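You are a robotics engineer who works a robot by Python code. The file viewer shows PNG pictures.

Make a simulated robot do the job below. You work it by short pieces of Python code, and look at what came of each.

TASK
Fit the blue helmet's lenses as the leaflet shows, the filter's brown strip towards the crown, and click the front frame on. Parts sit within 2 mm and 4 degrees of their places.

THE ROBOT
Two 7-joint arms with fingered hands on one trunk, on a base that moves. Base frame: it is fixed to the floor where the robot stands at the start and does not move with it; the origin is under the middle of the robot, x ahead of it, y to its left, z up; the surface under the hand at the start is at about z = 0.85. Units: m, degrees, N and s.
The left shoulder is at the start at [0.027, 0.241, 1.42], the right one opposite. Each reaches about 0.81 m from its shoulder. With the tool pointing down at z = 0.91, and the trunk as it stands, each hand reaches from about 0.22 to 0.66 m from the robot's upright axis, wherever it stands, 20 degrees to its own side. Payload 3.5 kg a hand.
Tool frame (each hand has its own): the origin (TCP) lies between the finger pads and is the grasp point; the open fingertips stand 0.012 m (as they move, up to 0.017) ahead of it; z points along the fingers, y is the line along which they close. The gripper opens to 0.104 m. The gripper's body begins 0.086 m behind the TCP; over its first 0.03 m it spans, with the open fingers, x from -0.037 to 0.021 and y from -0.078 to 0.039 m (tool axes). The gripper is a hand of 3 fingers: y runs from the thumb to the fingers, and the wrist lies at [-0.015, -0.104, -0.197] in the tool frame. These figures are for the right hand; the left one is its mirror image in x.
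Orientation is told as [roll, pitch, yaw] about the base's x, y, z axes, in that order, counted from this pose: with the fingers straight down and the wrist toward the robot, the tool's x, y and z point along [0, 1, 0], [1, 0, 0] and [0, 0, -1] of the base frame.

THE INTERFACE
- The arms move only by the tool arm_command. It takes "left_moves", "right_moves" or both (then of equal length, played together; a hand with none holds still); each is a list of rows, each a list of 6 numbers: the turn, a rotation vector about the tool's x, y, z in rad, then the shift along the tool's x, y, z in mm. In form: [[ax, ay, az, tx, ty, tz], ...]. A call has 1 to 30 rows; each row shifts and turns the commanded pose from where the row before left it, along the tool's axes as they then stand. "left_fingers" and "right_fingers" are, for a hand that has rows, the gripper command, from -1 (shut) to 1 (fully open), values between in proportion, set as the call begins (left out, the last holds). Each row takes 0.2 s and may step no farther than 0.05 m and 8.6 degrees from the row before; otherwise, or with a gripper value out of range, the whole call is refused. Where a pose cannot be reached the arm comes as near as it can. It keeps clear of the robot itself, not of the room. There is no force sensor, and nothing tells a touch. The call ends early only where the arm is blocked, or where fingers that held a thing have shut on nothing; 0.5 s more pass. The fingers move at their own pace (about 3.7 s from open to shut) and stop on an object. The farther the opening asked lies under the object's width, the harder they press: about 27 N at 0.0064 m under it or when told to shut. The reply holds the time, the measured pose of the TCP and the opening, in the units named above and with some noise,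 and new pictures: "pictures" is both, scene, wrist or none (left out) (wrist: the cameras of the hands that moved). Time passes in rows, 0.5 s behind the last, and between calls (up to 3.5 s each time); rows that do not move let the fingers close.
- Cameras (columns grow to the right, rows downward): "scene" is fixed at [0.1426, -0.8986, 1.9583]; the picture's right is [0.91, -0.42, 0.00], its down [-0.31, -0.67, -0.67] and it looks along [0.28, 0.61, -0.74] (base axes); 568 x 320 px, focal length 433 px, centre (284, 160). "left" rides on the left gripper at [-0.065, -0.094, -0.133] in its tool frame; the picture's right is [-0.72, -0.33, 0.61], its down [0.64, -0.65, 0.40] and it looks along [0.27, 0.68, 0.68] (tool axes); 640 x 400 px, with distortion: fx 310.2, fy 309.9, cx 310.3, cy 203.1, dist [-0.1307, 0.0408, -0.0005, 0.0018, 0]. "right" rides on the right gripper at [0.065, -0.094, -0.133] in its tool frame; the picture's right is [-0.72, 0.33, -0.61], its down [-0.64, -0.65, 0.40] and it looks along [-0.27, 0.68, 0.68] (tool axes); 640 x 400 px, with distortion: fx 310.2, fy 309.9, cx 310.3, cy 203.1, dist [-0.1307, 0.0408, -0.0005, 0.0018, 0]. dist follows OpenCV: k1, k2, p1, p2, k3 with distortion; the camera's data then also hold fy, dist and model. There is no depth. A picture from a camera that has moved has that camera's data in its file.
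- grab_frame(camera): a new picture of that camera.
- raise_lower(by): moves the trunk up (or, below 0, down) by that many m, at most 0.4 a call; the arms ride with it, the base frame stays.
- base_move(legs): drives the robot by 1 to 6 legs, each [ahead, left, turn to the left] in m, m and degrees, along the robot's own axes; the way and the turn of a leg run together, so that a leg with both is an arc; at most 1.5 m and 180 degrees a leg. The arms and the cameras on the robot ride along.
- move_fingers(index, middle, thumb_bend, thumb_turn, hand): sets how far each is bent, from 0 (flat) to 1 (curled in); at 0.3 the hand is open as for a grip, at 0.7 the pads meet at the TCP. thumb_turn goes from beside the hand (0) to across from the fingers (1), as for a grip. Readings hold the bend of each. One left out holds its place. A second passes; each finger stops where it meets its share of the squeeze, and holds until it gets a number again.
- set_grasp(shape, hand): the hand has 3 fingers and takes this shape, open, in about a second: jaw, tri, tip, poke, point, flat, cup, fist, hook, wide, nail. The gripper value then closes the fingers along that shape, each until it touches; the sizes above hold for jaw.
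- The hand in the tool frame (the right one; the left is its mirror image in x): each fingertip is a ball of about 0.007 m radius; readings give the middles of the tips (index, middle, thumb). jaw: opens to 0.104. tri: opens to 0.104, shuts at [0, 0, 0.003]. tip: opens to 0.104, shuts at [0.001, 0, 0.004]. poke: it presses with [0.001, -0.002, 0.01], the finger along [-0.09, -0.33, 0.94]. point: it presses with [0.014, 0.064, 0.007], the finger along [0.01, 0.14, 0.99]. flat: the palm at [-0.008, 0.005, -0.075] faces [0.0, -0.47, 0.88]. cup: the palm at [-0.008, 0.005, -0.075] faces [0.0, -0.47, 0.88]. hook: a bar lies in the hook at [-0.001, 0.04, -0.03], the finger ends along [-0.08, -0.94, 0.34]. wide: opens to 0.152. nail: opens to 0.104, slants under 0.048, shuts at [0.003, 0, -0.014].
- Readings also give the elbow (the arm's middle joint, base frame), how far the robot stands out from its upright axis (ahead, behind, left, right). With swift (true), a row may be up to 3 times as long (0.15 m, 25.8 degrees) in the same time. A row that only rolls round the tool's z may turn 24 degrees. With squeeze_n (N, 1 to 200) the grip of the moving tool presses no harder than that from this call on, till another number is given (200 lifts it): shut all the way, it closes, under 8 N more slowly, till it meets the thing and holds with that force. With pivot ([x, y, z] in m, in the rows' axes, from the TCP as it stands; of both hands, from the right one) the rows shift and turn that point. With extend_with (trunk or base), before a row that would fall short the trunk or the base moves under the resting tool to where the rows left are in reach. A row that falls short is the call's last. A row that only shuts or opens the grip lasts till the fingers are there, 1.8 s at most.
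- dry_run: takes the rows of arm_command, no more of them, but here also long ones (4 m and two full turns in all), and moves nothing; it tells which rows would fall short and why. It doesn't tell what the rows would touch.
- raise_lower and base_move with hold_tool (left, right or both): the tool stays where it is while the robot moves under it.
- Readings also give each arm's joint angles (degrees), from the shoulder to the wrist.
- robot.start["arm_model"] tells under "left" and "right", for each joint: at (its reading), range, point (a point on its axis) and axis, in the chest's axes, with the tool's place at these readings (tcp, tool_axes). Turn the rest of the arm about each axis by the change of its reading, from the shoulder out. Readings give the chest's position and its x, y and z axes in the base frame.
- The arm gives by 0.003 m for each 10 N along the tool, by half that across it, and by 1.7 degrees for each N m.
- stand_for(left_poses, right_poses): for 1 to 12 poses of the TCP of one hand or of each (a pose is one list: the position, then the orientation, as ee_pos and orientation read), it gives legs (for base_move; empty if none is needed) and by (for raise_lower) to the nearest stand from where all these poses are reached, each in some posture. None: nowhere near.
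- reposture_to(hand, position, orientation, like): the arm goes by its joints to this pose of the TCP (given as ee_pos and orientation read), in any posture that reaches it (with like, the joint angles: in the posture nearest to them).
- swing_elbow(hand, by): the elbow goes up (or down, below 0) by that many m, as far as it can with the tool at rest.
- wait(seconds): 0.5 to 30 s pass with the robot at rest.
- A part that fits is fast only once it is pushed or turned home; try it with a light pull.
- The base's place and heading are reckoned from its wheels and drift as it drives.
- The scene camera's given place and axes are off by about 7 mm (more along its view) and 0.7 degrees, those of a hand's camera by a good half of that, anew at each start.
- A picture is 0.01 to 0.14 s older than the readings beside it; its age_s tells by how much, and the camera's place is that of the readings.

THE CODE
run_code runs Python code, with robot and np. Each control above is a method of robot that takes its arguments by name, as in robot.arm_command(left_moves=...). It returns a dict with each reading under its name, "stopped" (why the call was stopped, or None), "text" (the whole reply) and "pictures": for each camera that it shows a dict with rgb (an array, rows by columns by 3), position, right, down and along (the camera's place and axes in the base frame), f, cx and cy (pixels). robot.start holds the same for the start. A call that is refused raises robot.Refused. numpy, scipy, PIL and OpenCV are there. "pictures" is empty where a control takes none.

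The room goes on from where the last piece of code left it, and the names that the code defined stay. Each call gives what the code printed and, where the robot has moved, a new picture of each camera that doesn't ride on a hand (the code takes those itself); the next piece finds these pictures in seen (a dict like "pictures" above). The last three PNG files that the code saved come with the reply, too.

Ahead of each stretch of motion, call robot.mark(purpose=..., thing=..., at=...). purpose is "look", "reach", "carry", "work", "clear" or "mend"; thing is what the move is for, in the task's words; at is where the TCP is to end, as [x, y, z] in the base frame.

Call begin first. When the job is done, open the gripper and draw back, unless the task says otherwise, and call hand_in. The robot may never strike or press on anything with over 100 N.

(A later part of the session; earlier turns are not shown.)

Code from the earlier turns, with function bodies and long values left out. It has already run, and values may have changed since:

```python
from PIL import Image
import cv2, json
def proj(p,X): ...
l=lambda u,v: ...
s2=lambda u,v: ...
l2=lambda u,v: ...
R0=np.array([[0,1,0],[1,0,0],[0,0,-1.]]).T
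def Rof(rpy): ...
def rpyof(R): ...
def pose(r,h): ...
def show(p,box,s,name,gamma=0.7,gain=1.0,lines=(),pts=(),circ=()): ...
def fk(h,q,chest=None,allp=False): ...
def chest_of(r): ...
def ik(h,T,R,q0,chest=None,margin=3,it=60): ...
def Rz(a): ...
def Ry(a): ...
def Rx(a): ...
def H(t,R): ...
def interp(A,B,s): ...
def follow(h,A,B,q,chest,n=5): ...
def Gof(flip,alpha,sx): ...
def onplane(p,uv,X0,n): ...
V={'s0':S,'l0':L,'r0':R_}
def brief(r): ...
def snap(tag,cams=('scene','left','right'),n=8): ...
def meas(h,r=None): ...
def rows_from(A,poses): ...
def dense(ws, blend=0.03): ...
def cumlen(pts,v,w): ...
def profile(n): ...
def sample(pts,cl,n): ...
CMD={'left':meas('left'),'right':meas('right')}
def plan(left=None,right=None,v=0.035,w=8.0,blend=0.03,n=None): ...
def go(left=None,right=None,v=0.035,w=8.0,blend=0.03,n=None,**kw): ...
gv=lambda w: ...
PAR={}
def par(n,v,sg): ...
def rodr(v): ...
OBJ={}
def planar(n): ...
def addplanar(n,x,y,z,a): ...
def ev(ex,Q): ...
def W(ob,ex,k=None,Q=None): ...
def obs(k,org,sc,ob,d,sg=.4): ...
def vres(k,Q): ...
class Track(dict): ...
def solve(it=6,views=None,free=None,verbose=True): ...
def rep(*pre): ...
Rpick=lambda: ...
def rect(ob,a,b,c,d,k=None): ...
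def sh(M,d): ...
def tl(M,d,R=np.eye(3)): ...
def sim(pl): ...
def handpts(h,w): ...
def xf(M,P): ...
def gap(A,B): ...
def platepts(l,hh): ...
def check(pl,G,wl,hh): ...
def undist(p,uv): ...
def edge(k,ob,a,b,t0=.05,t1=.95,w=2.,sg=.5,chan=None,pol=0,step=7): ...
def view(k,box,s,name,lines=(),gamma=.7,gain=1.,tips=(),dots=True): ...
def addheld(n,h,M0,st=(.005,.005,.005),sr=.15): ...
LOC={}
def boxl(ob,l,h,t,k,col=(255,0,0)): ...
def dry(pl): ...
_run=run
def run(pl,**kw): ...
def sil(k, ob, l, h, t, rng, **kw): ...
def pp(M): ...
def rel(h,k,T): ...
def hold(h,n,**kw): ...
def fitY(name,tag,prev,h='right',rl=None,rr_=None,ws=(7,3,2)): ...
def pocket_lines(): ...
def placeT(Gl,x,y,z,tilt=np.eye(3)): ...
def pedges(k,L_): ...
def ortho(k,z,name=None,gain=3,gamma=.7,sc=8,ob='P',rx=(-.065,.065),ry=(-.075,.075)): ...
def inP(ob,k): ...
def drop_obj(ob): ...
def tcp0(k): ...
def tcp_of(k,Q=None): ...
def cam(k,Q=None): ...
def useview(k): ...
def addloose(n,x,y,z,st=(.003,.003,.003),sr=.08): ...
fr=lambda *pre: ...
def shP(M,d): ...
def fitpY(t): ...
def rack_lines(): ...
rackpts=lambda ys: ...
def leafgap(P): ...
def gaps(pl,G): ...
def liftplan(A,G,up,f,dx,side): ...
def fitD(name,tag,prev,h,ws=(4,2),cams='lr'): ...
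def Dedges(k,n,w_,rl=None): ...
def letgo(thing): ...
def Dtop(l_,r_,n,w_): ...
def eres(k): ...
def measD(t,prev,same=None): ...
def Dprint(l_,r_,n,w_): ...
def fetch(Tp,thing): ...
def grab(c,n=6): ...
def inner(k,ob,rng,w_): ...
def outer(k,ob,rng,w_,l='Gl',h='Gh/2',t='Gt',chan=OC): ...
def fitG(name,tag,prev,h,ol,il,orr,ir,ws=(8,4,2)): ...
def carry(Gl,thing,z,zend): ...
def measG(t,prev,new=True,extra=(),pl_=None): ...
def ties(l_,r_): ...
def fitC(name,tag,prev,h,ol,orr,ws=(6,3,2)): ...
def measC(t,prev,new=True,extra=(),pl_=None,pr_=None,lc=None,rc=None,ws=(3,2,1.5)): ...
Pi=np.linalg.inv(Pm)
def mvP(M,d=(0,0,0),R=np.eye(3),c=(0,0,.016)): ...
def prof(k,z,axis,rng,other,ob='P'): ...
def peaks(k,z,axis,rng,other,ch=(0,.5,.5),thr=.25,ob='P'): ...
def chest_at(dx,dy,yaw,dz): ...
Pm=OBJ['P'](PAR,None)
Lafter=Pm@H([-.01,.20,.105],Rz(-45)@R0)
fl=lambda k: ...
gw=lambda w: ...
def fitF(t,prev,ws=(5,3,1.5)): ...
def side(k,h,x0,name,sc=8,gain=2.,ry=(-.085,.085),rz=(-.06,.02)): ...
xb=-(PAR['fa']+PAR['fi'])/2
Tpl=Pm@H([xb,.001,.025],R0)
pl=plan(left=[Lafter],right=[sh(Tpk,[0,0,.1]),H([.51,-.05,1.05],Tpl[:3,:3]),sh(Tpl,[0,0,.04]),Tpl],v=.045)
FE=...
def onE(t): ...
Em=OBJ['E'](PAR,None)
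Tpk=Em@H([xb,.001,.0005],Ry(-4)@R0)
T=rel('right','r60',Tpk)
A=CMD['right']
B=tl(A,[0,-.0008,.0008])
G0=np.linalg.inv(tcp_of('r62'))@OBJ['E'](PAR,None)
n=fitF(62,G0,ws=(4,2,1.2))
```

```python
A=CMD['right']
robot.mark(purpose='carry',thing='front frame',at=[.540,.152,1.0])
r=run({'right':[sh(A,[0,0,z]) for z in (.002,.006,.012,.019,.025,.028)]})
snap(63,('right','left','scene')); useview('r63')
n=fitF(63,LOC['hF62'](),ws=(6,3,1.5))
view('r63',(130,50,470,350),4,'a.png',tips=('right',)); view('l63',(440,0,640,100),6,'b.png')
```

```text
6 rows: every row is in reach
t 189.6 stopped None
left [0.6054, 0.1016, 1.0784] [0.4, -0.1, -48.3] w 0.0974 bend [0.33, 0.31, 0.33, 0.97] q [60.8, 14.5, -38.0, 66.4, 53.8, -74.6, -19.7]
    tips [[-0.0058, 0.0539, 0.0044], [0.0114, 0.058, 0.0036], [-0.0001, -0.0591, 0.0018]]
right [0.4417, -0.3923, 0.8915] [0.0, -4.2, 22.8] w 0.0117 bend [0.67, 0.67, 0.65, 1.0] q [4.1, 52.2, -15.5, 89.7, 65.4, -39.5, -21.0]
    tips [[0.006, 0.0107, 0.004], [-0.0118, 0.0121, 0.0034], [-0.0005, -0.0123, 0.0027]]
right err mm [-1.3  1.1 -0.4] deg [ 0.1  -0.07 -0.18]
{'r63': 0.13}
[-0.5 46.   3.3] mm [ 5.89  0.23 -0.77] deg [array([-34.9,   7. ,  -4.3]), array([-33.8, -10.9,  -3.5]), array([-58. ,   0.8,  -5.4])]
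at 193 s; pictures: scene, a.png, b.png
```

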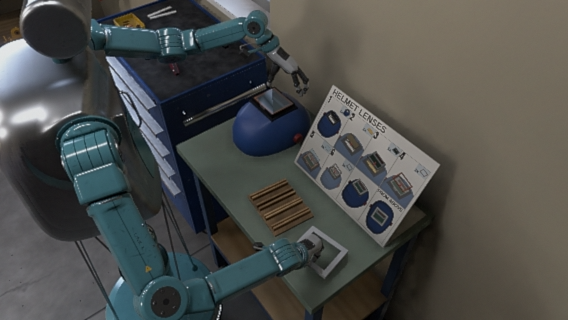

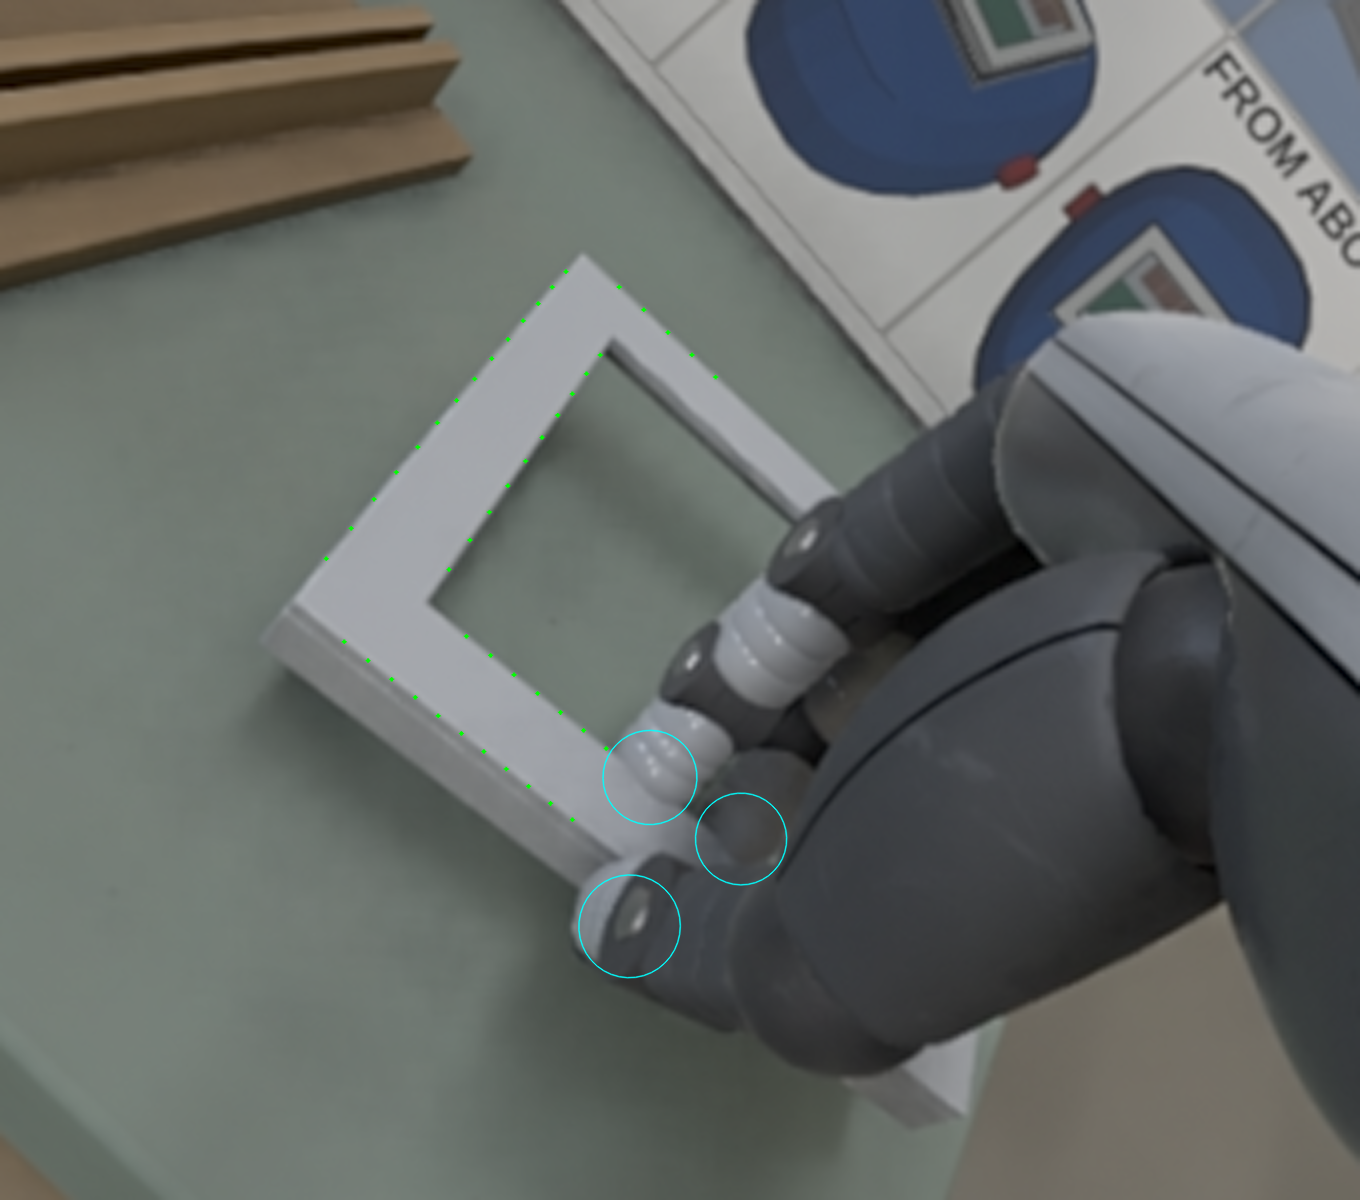

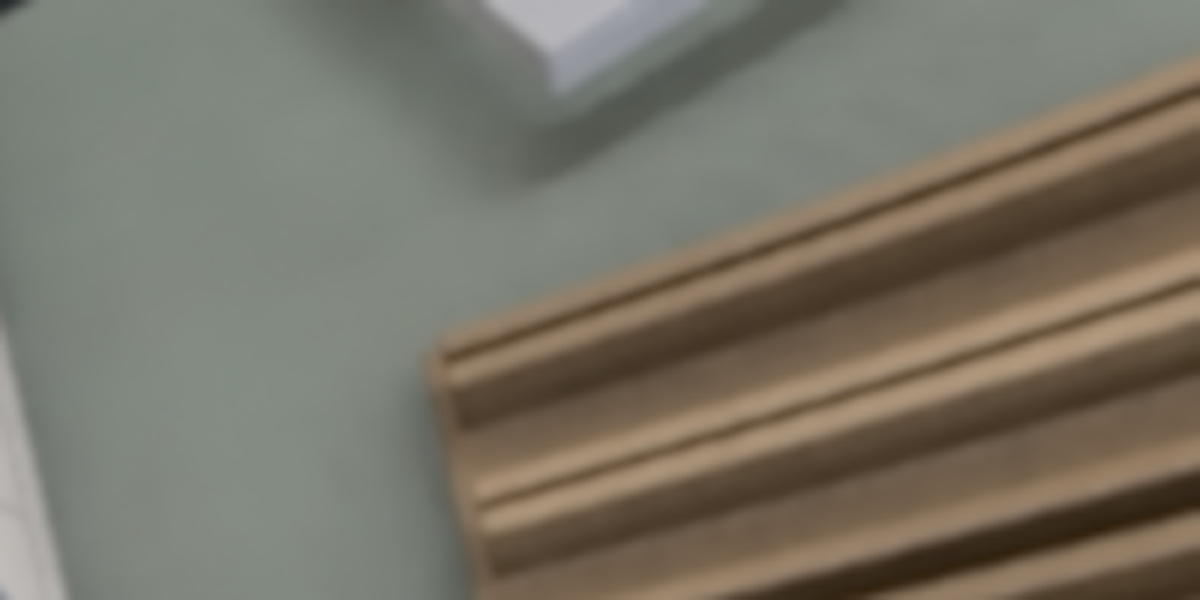

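```python
snap(64,('right',)); useview('r64'); print(V['r64']['rd']['time'])
FRH=FE+[('-fa,fb,-fh','-fa,-fb,-fh',.04,.36),('-fa,fb,-fh ','-fa,-fb,-fh',.88,.98)]
n=fitF(64,LOC['hF63'](),ws=(3,1.5))
solve(4,views=['r64'],free=fr(n+'_','fh')); rep('fh')
Gr=LOC[n]()
def frameT(Gr,x,y,z,R=np.eye(3)): return OBJ['P'](PAR,None)@H([x,y,z],R)@np.linalg.inv(Gr)
Th=frameT(Gr,0,0,.048)
A=CMD['right']
pr=plan(right=[H([.45,-.35,.99],interp(A,Th,.2)[:3,:3]),H([.495,-.06,1.05],interp(A,Th,.8)[:3,:3]),sh(Th,[0,0,.02]),Th],v=.035,blend=.05)['right']
plf=plan(left=[sh(interp(CMD['left'],Lafter,.5),[0,0,.02]),Lafter],n=16)['left']
pl={'right':pr,'left':plf+[plf[-1]]*(len(pr)-len(plf))}
dry(pl); sim(pl)
fp=np.array([[sx*PAR['fa'],sy*PAR['fb'],-.006,.006] for sx in (-1,0,1) for sy in (-1,-.5,0,.5,1)])
print('leaf',min(leafgap(xf(M@Gr,fp)) for M in pr))
print('hands',[round(min(gap(xf(a,handpts('left',.098)),xf(b,handpts('right',.014))),gap(xf(a,handpts('left',.098)),xf(b@Gr,fp))),3) for a,b in zip(pl['left'],pl['right'])])
print([np.round((Pi@M@Gr)[:3,3]*1000) for M in pr[-12:]])
```

```text
moving frames dropped right 10
189.6
{'r64': 0.19}
[-1.5 46.3  3.4] mm [ 4.84 -1.87  0.08] deg [array([-35.4,   7.5,  -3.3]), array([-34. , -10.3,  -3.2]), array([-58.4,   1. ,  -4.2])]
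{'r64': 0.16}
fh=11.6±0.3
22 rows: every row is in reach
right 0 [ 0.443 -0.391  0.897] [  4.  53. -15.  90.  65. -40. -20.] 0.0001 elb [ 0.07 -0.47  1.15] wr [ 0.34 -0.45  1.09] cam [ 0.32 -0.37  1.02]
right 3 [ 0.449 -0.357  0.966] [  6.  55. -13. 105.  57. -50.  -3.] 0.0 elb [ 0.07 -0.48  1.17] wr [ 0.34 -0.42  1.16] cam [ 0.33 -0.34  1.09]
right 6 [ 0.462 -0.27   1.006] [ 16.  46. -19. 115.  42. -65.  14.] 0.0 elb [ 0.11 -0.45  1.14] wr [ 0.36 -0.33  1.2 ] cam [ 0.34 -0.24  1.13]
right 9 [ 0.477 -0.174  1.026] [ 27.  32. -30. 116.  28. -78.  24.] 0.0 elb [ 0.17 -0.39  1.11] wr [ 0.37 -0.23  1.21] cam [ 0.36 -0.14  1.15]
right 12 [ 0.493 -0.077  1.045] [ 35.  17. -39. 110.  16. -86.  31.] 0.0 elb [ 0.21 -0.31  1.11] wr [ 0.38 -0.13  1.23] cam [ 0.38 -0.04  1.17]
right 15 [0.512 0.02  1.047] [ 42.   2. -46.  95.   8. -85.  36.] 0.0 elb [ 0.24 -0.23  1.12] wr [ 0.4  -0.03  1.24] cam [0.4  0.05 1.17]
right 18 [0.532 0.118 1.044] [ 50. -14. -50.  71.   2. -78.  42.] 0.0 elb [ 0.26 -0.15  1.16] wr [0.42 0.07 1.23] cam [0.42 0.15 1.17]
right 21 [0.54  0.153 1.023] [ 52. -21. -51.  56.   0. -70.  45.] 0.0001 elb [ 0.26 -0.11  1.18] wr [0.43 0.11 1.21] cam [0.42 0.19 1.15]
left 0 [0.603 0.105 1.08 ] [ 61.  15. -38.  67.  54. -75. -20.] 0.0 elb [0.3 0.3 1.2] wr [0.54 0.19 1.28] cam [0.49 0.13 1.21]
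left 3 [0.59  0.151 1.088] [ 57.  22. -35.  75.  56. -78. -17.] 0.0 elb [0.28 0.34 1.2 ] wr [0.53 0.24 1.28] cam [0.48 0.17 1.22]
left 6 [0.574 0.209 1.097] [ 54.  30. -31.  82.  58. -80. -16.] 0.0 elb [0.26 0.38 1.19] wr [0.51 0.29 1.29] cam [0.46 0.22 1.23]
left 9 [0.557 0.268 1.094] [ 49.  37. -27.  86.  61. -80. -16.] 0.0 elb [0.23 0.41 1.19] wr [0.48 0.34 1.29] cam [0.44 0.27 1.23]
left 12 [0.541 0.326 1.084] [ 44.  44. -22.  88.  64. -78. -18.] 0.0 elb [0.2  0.44 1.19] wr [0.46 0.4  1.28] cam [0.43 0.32 1.22]
left 15 [0.533 0.355 1.08 ] [ 41.  47. -19.  87.  66. -77. -20.] 0.0 elb [0.19 0.46 1.19] wr [0.45 0.42 1.28] cam [0.42 0.35 1.21]
left 18 [0.533 0.355 1.08 ] [ 41.  47. -19.  87.  66. -77. -20.] 0.0 elb [0.19 0.46 1.19] wr [0.45 0.42 1.28] cam [0.42 0.35 1.21]
left 21 [0.533 0.355 1.08 ] [ 41.  47. -19.  87.  66. -77. -20.] 0.0 elb [0.19 0.46 1.19] wr [0.45 0.42 1.28] cam [0.42 0.35 1.21]
leaf -0.011775479192921249
hands [0.406, 0.402, 0.397, 0.391, 0.38, 0.366, 0.352, 0.338, 0.324, 0.31, 0.296, 0.283, 0.27, 0.254, 0.232, 0.205, 0.174, 0.145, 0.117, 0.097, 0.095, 0.098]
[array([-120., -272.,   58.]), array([-108., -242.,   64.]), array([ -96., -212.,   70.]), array([ -83., -182.,   73.]), array([ -70., -152.,   73.]), array([ -56., -122.,   72.]), array([-42., -92.,  71.]), array([-29., -62.,  70.]), array([-15., -32.,  69.]), array([-4., -8., 65.]), array([ 0.,  0., 54.]), array([ 0.,  0., 48.])]
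at 196 s; pictures: scene
```

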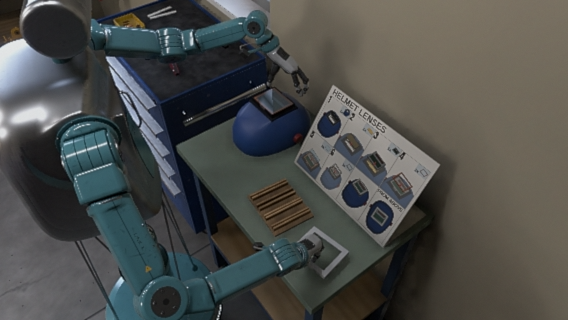

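```python
snap(65,('right',)); useview('r65')
FRH=FE
for t in (63,64,65):
    fitF(t,LOC['hF63'](),ws=(4,2,1.5)); print(V[f'r{t}']['rd']['time'],V[f'r{t}']['rd']['right_fingertips'],V[f'r{t}']['rd']['right_grip_width'])
d=np.hstack([np.clip(128+4*(V[b]['rgbf']-V[a]['rgbf']),0,255)[50:350,130:470] for a,b in (('r63','r64'),('r64','r65'))]).astype(np.uint8)
Image.fromarray(cv2.resize(d,None,fx=2,fy=2)).save('b.png')
view('r65',(130,50,470,350),4,'a.png',tips=('right',))
print('leaf',[round(leafgap(xf(M@Gr,fp)),3) for M in pr])
```

```text
{'r63': 0.12}
[-0.5 46.   3.4] mm [ 5.89  0.25 -0.79] deg [array([-35. ,   7. ,  -4.3]), array([-33.9, -10.8,  -3.5]), array([-58.1,   0.8,  -5.3])]
189.6 [[0.006, 0.0107, 0.004], [-0.0118, 0.0121, 0.0034], [-0.0005, -0.0123, 0.0027]] 0.0117
{'r64': 0.11}
[-1.5 46.9  4. ] mm [ 4.61 -1.92  0.07] deg [array([-36.1,   7.5,  -2.6]), array([-34.7, -10.3,  -2.5]), array([-59.1,   1. ,  -3.4])]
189.6 [[0.006, 0.0107, 0.004], [-0.0118, 0.0121, 0.0034], [-0.0005, -0.0123, 0.0027]] 0.0117
{'r65': 0.1}
[-1.4 47.   4.4] mm [ 5.11 -2.04 -0.46] deg [array([-36.1,   7.7,  -2.5]), array([-34.9, -10.1,  -2.5]), array([-59.2,   1.4,  -3.5])]
189.6 [[0.006, 0.0107, 0.004], [-0.0118, 0.0121, 0.0034], [-0.0005, -0.0123, 0.0027]] 0.0117
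leaf [0.104, 0.11, 0.119, 0.129, 0.132, 0.129, 0.122, 0.116, 0.109, 0.103, 0.096, 0.089, 0.082, 0.073, 0.061, 0.049, 0.037, 0.024, 0.012, -0.0, -0.009, -0.012]
at 198 s; pictures: b.png, a.png
```

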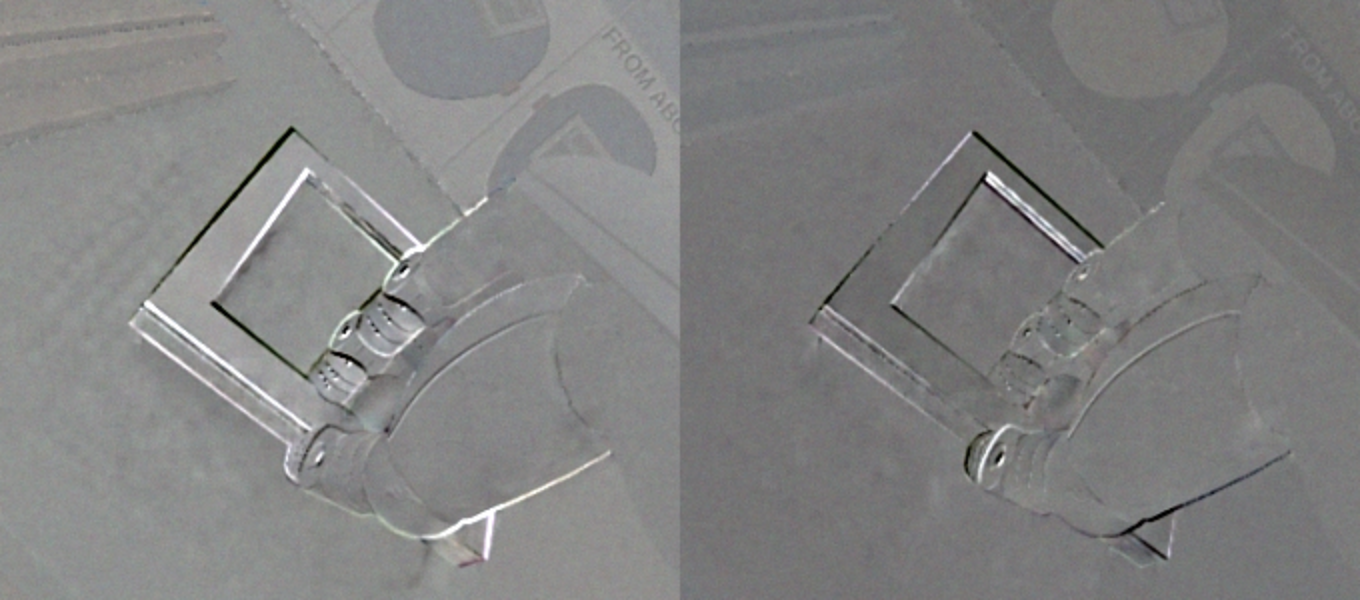

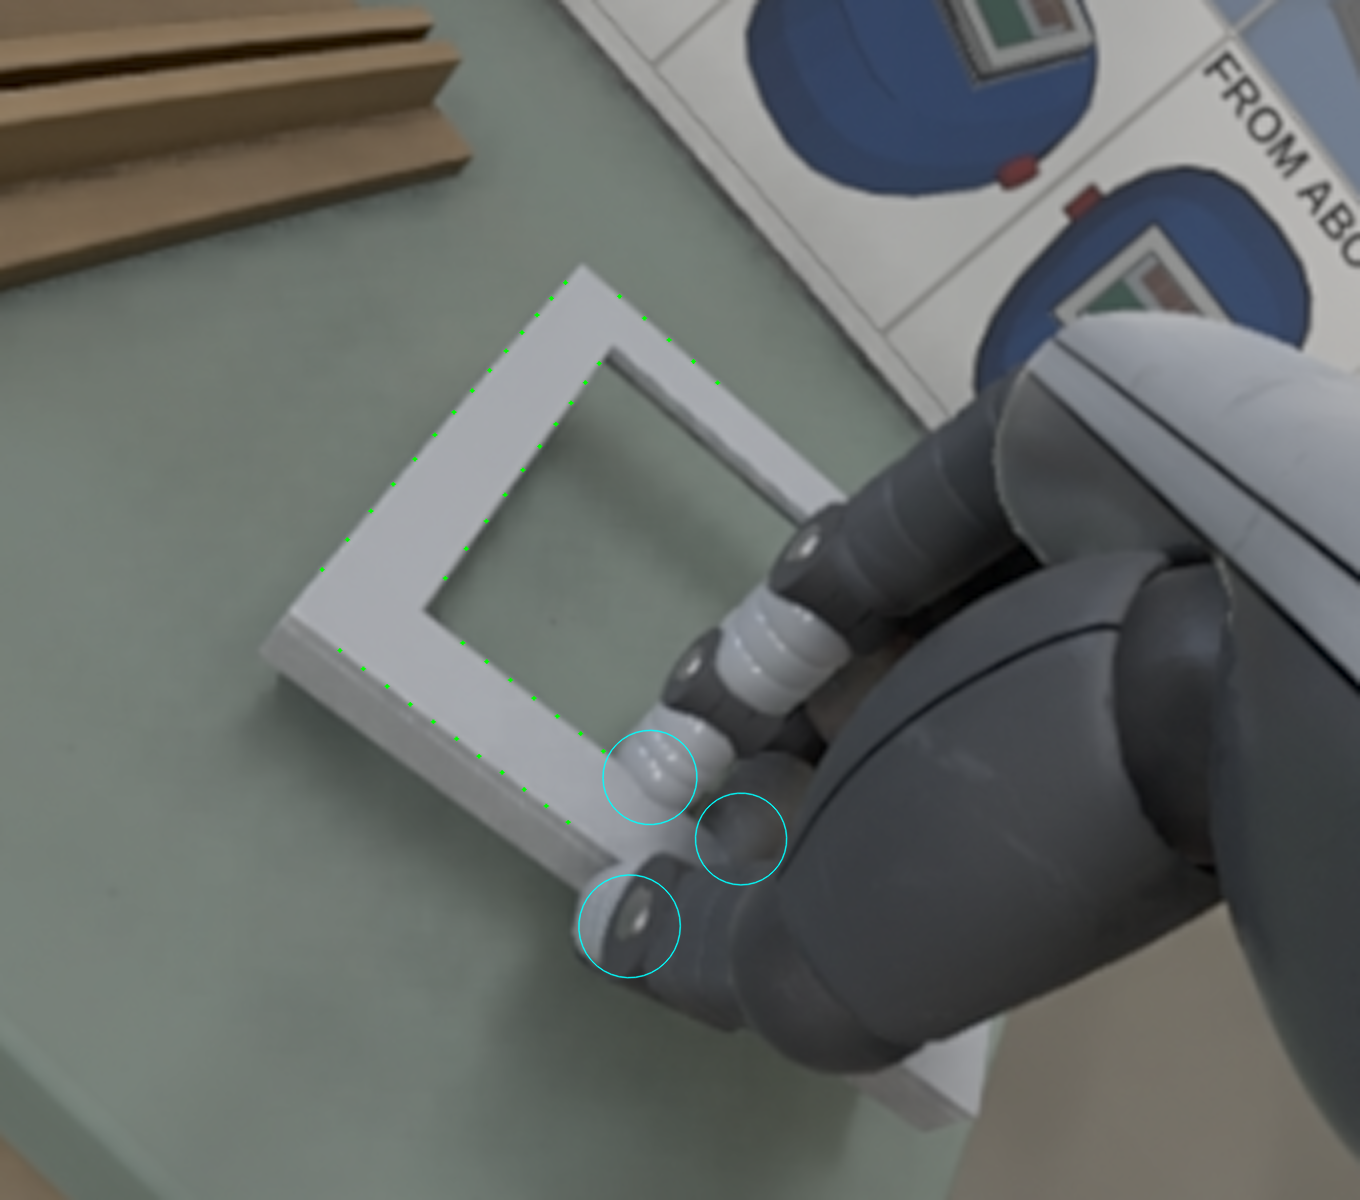

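```python
Gr=LOC['hF65'](); Th=frameT(Gr,0,0,.048)
pr=plan(right=[H([.45,-.35,.99],interp(A,Th,.2)[:3,:3]),H([.495,-.06,1.05],interp(A,Th,.8)[:3,:3]),sh(Th,[0,0,.02]),Th],v=.035,blend=.05)['right']
pl={'right':pr,'left':plf+[plf[-1]]*(len(pr)-len(plf))}
robot.mark(purpose='carry',thing='front frame',at=[float(x) for x in frameT(Gr,0,0,.024)[:3,3]])
r=run(pl,left_fingers=gv(.079))
snap(66,('right','left','scene')); useview('r66'); useview('l66')
n=fitF(66,Gr,ws=(5,3,1.5))
flo=lambda ob,k:[(rect(ob,'fa,fb,0','-fa,fb,0','-fa,-fb,0','fa,-fb,0',k),(255,0,0)),(rect(ob,'fi,fj,0','-fi,fj,0','-fi,-fj,0','fi,-fj,0',k),(255,0,0))]
print(proj(cam('l66'),Pm[:3,3]))
view('r66',(130,50,470,380),4,'a.png'); view('l66',(0,0,640,400),2,'b.png',lines=flo(n,'l66'))
```

```text
22 rows: every row is in reach
t 203.5 stopped None
left [0.533, 0.3534, 1.079] [0.2, -0.1, -32.4] w 0.078 bend [0.4, 0.4, 0.4, 0.98] q [40.7, 47.0, -19.2, 87.7, 65.7, -76.7, -19.4]
    tips [[-0.006, 0.0464, 0.0043], [0.0104, 0.0468, 0.0042], [0.0, -0.047, 0.0026]]
right [0.5391, 0.1539, 1.0223] [2.1, -5.4, 12.2] w 0.0102 bend [0.68, 0.67, 0.66, 1.0] q [64.3, -13.9, -74.2, 57.7, 19.9, -67.8, 61.3]
    tips [[0.0061, 0.0094, 0.0039], [-0.0118, 0.0121, 0.0034], [-0.0006, -0.0135, 0.0024]]
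right err mm [-0.5  0.8 -0.9] deg [ 0.09 -0.28  0.16]
left err mm [ 0.4 -1.4 -0.9] deg [ 0.12 -0.19  0.  ]
moving frames dropped left 6
{'r66': 0.28}
[ 1.  44.8  1.7] mm [ 4.75  0.26 -2.44] deg [array([-34.9,   6.6,  -5.2]), array([-33. , -11.4,  -4.4]), array([-58.1,   0.9,  -5.5])]
[426.0188  99.9326]
at 203 s; pictures: scene, a.png, b.png
```

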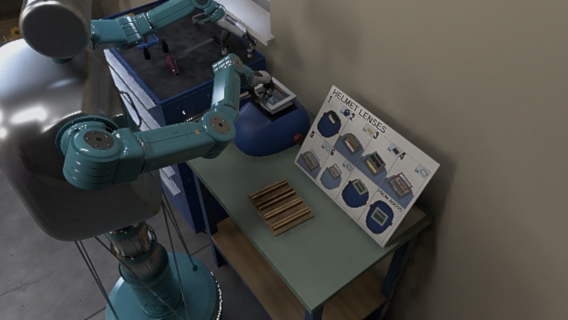

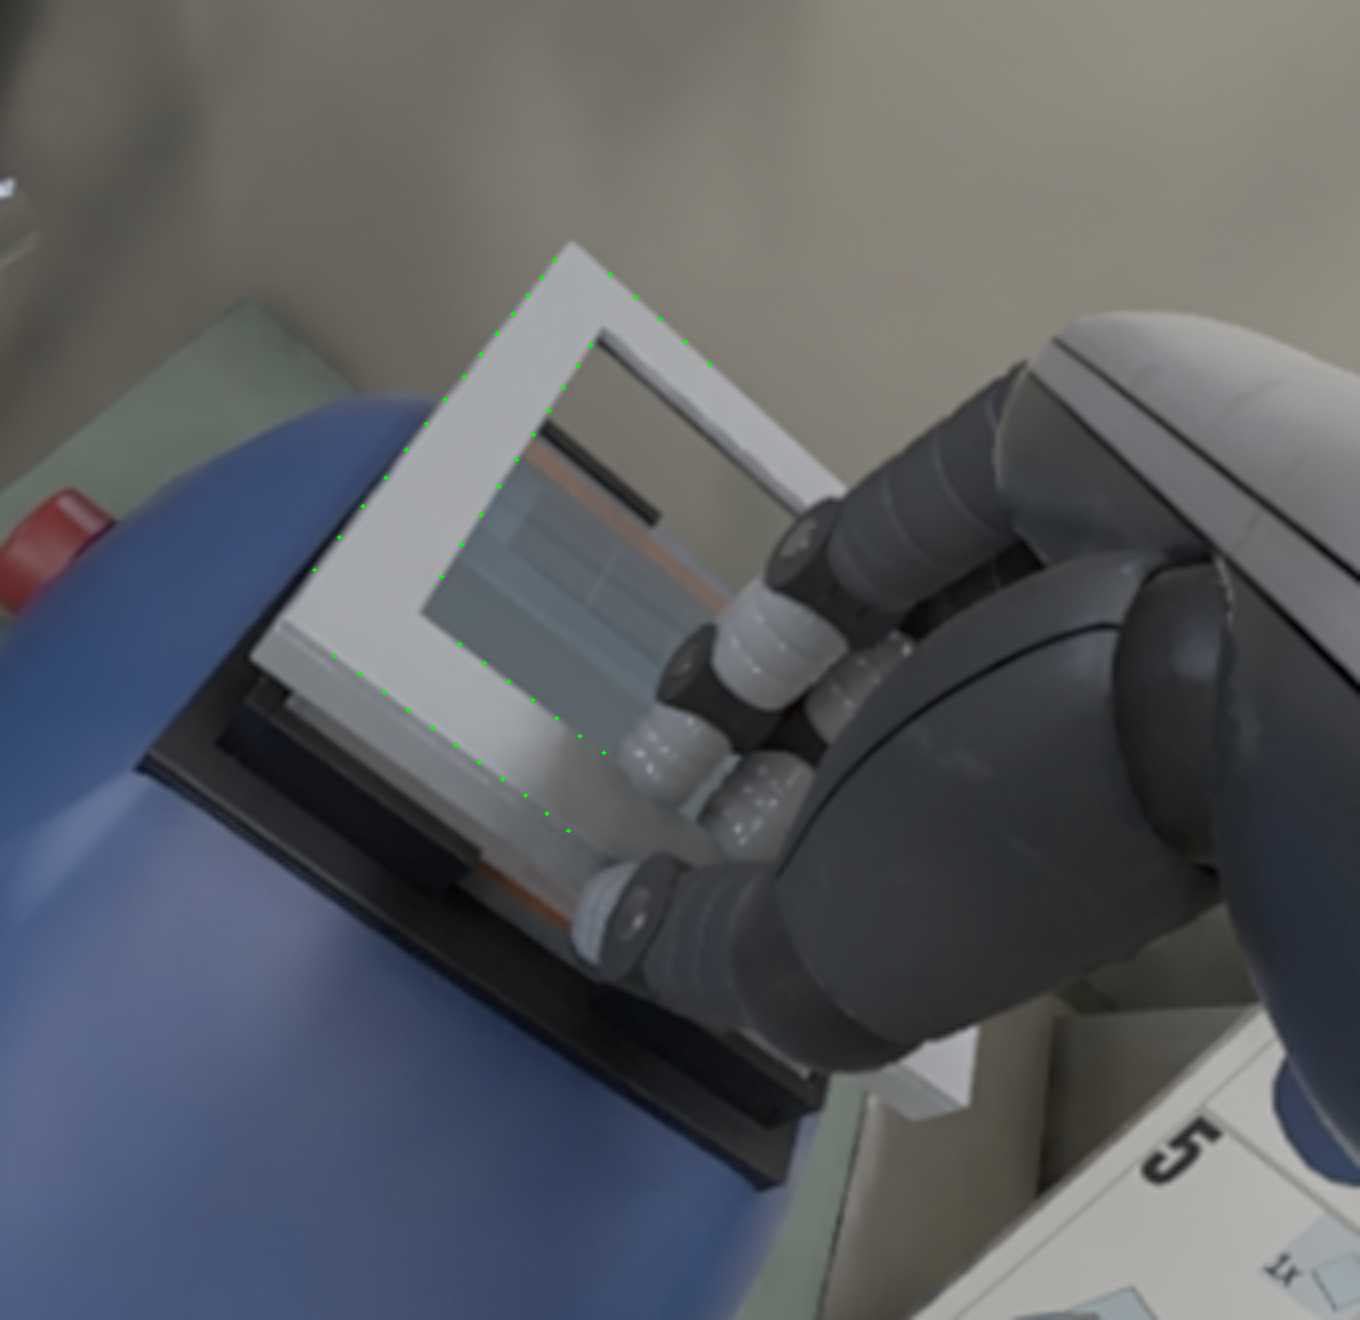

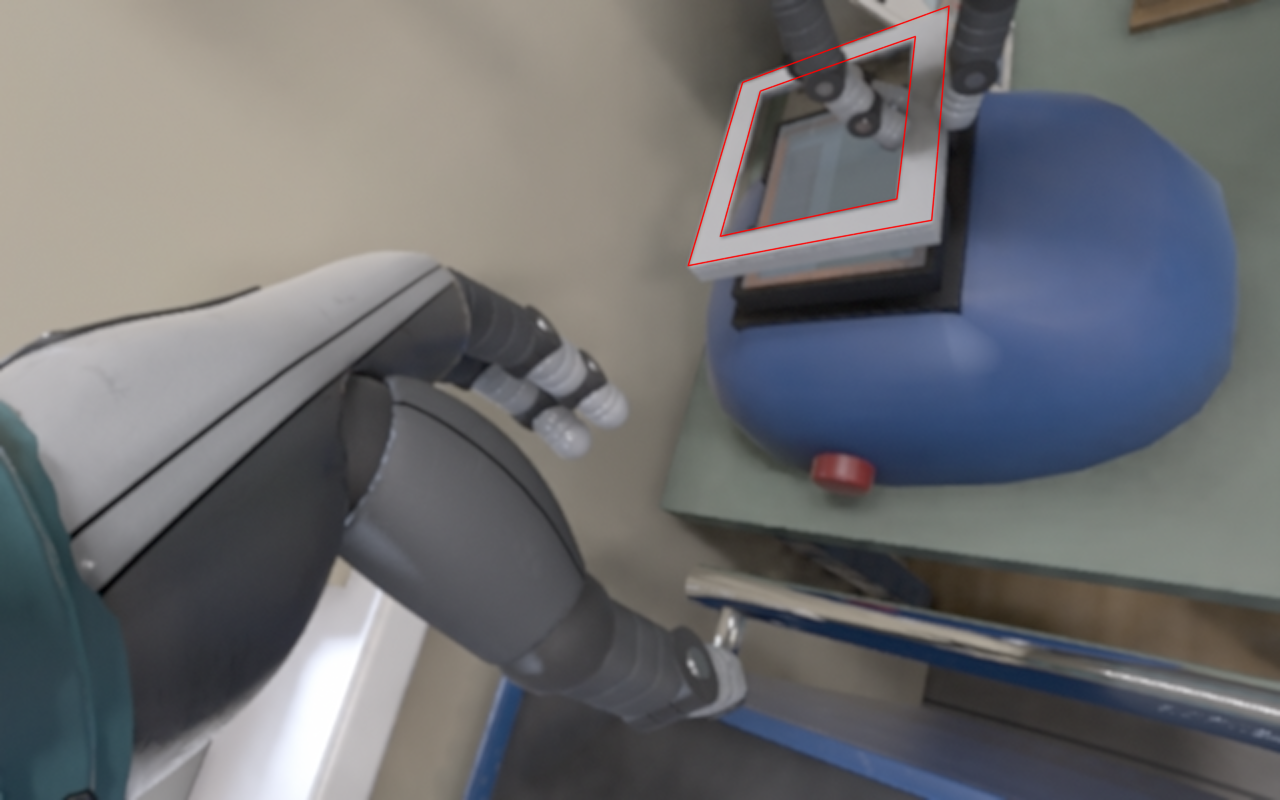

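```python
view('r66',(150,140,380,360),6,'a.png',gamma=.5,gain=2,lines=pocket_lines(),dots=False)
view('r66',(150,140,380,360),6,'b.png',gamma=.5,gain=2,dots=False)
view('l66',(335,0,505,175),7,'c.png',gamma=.5,gain=1.5,lines=pocket_lines(),dots=False)
```

```text
at 203 s; pictures: a.png, b.png, c.png
```

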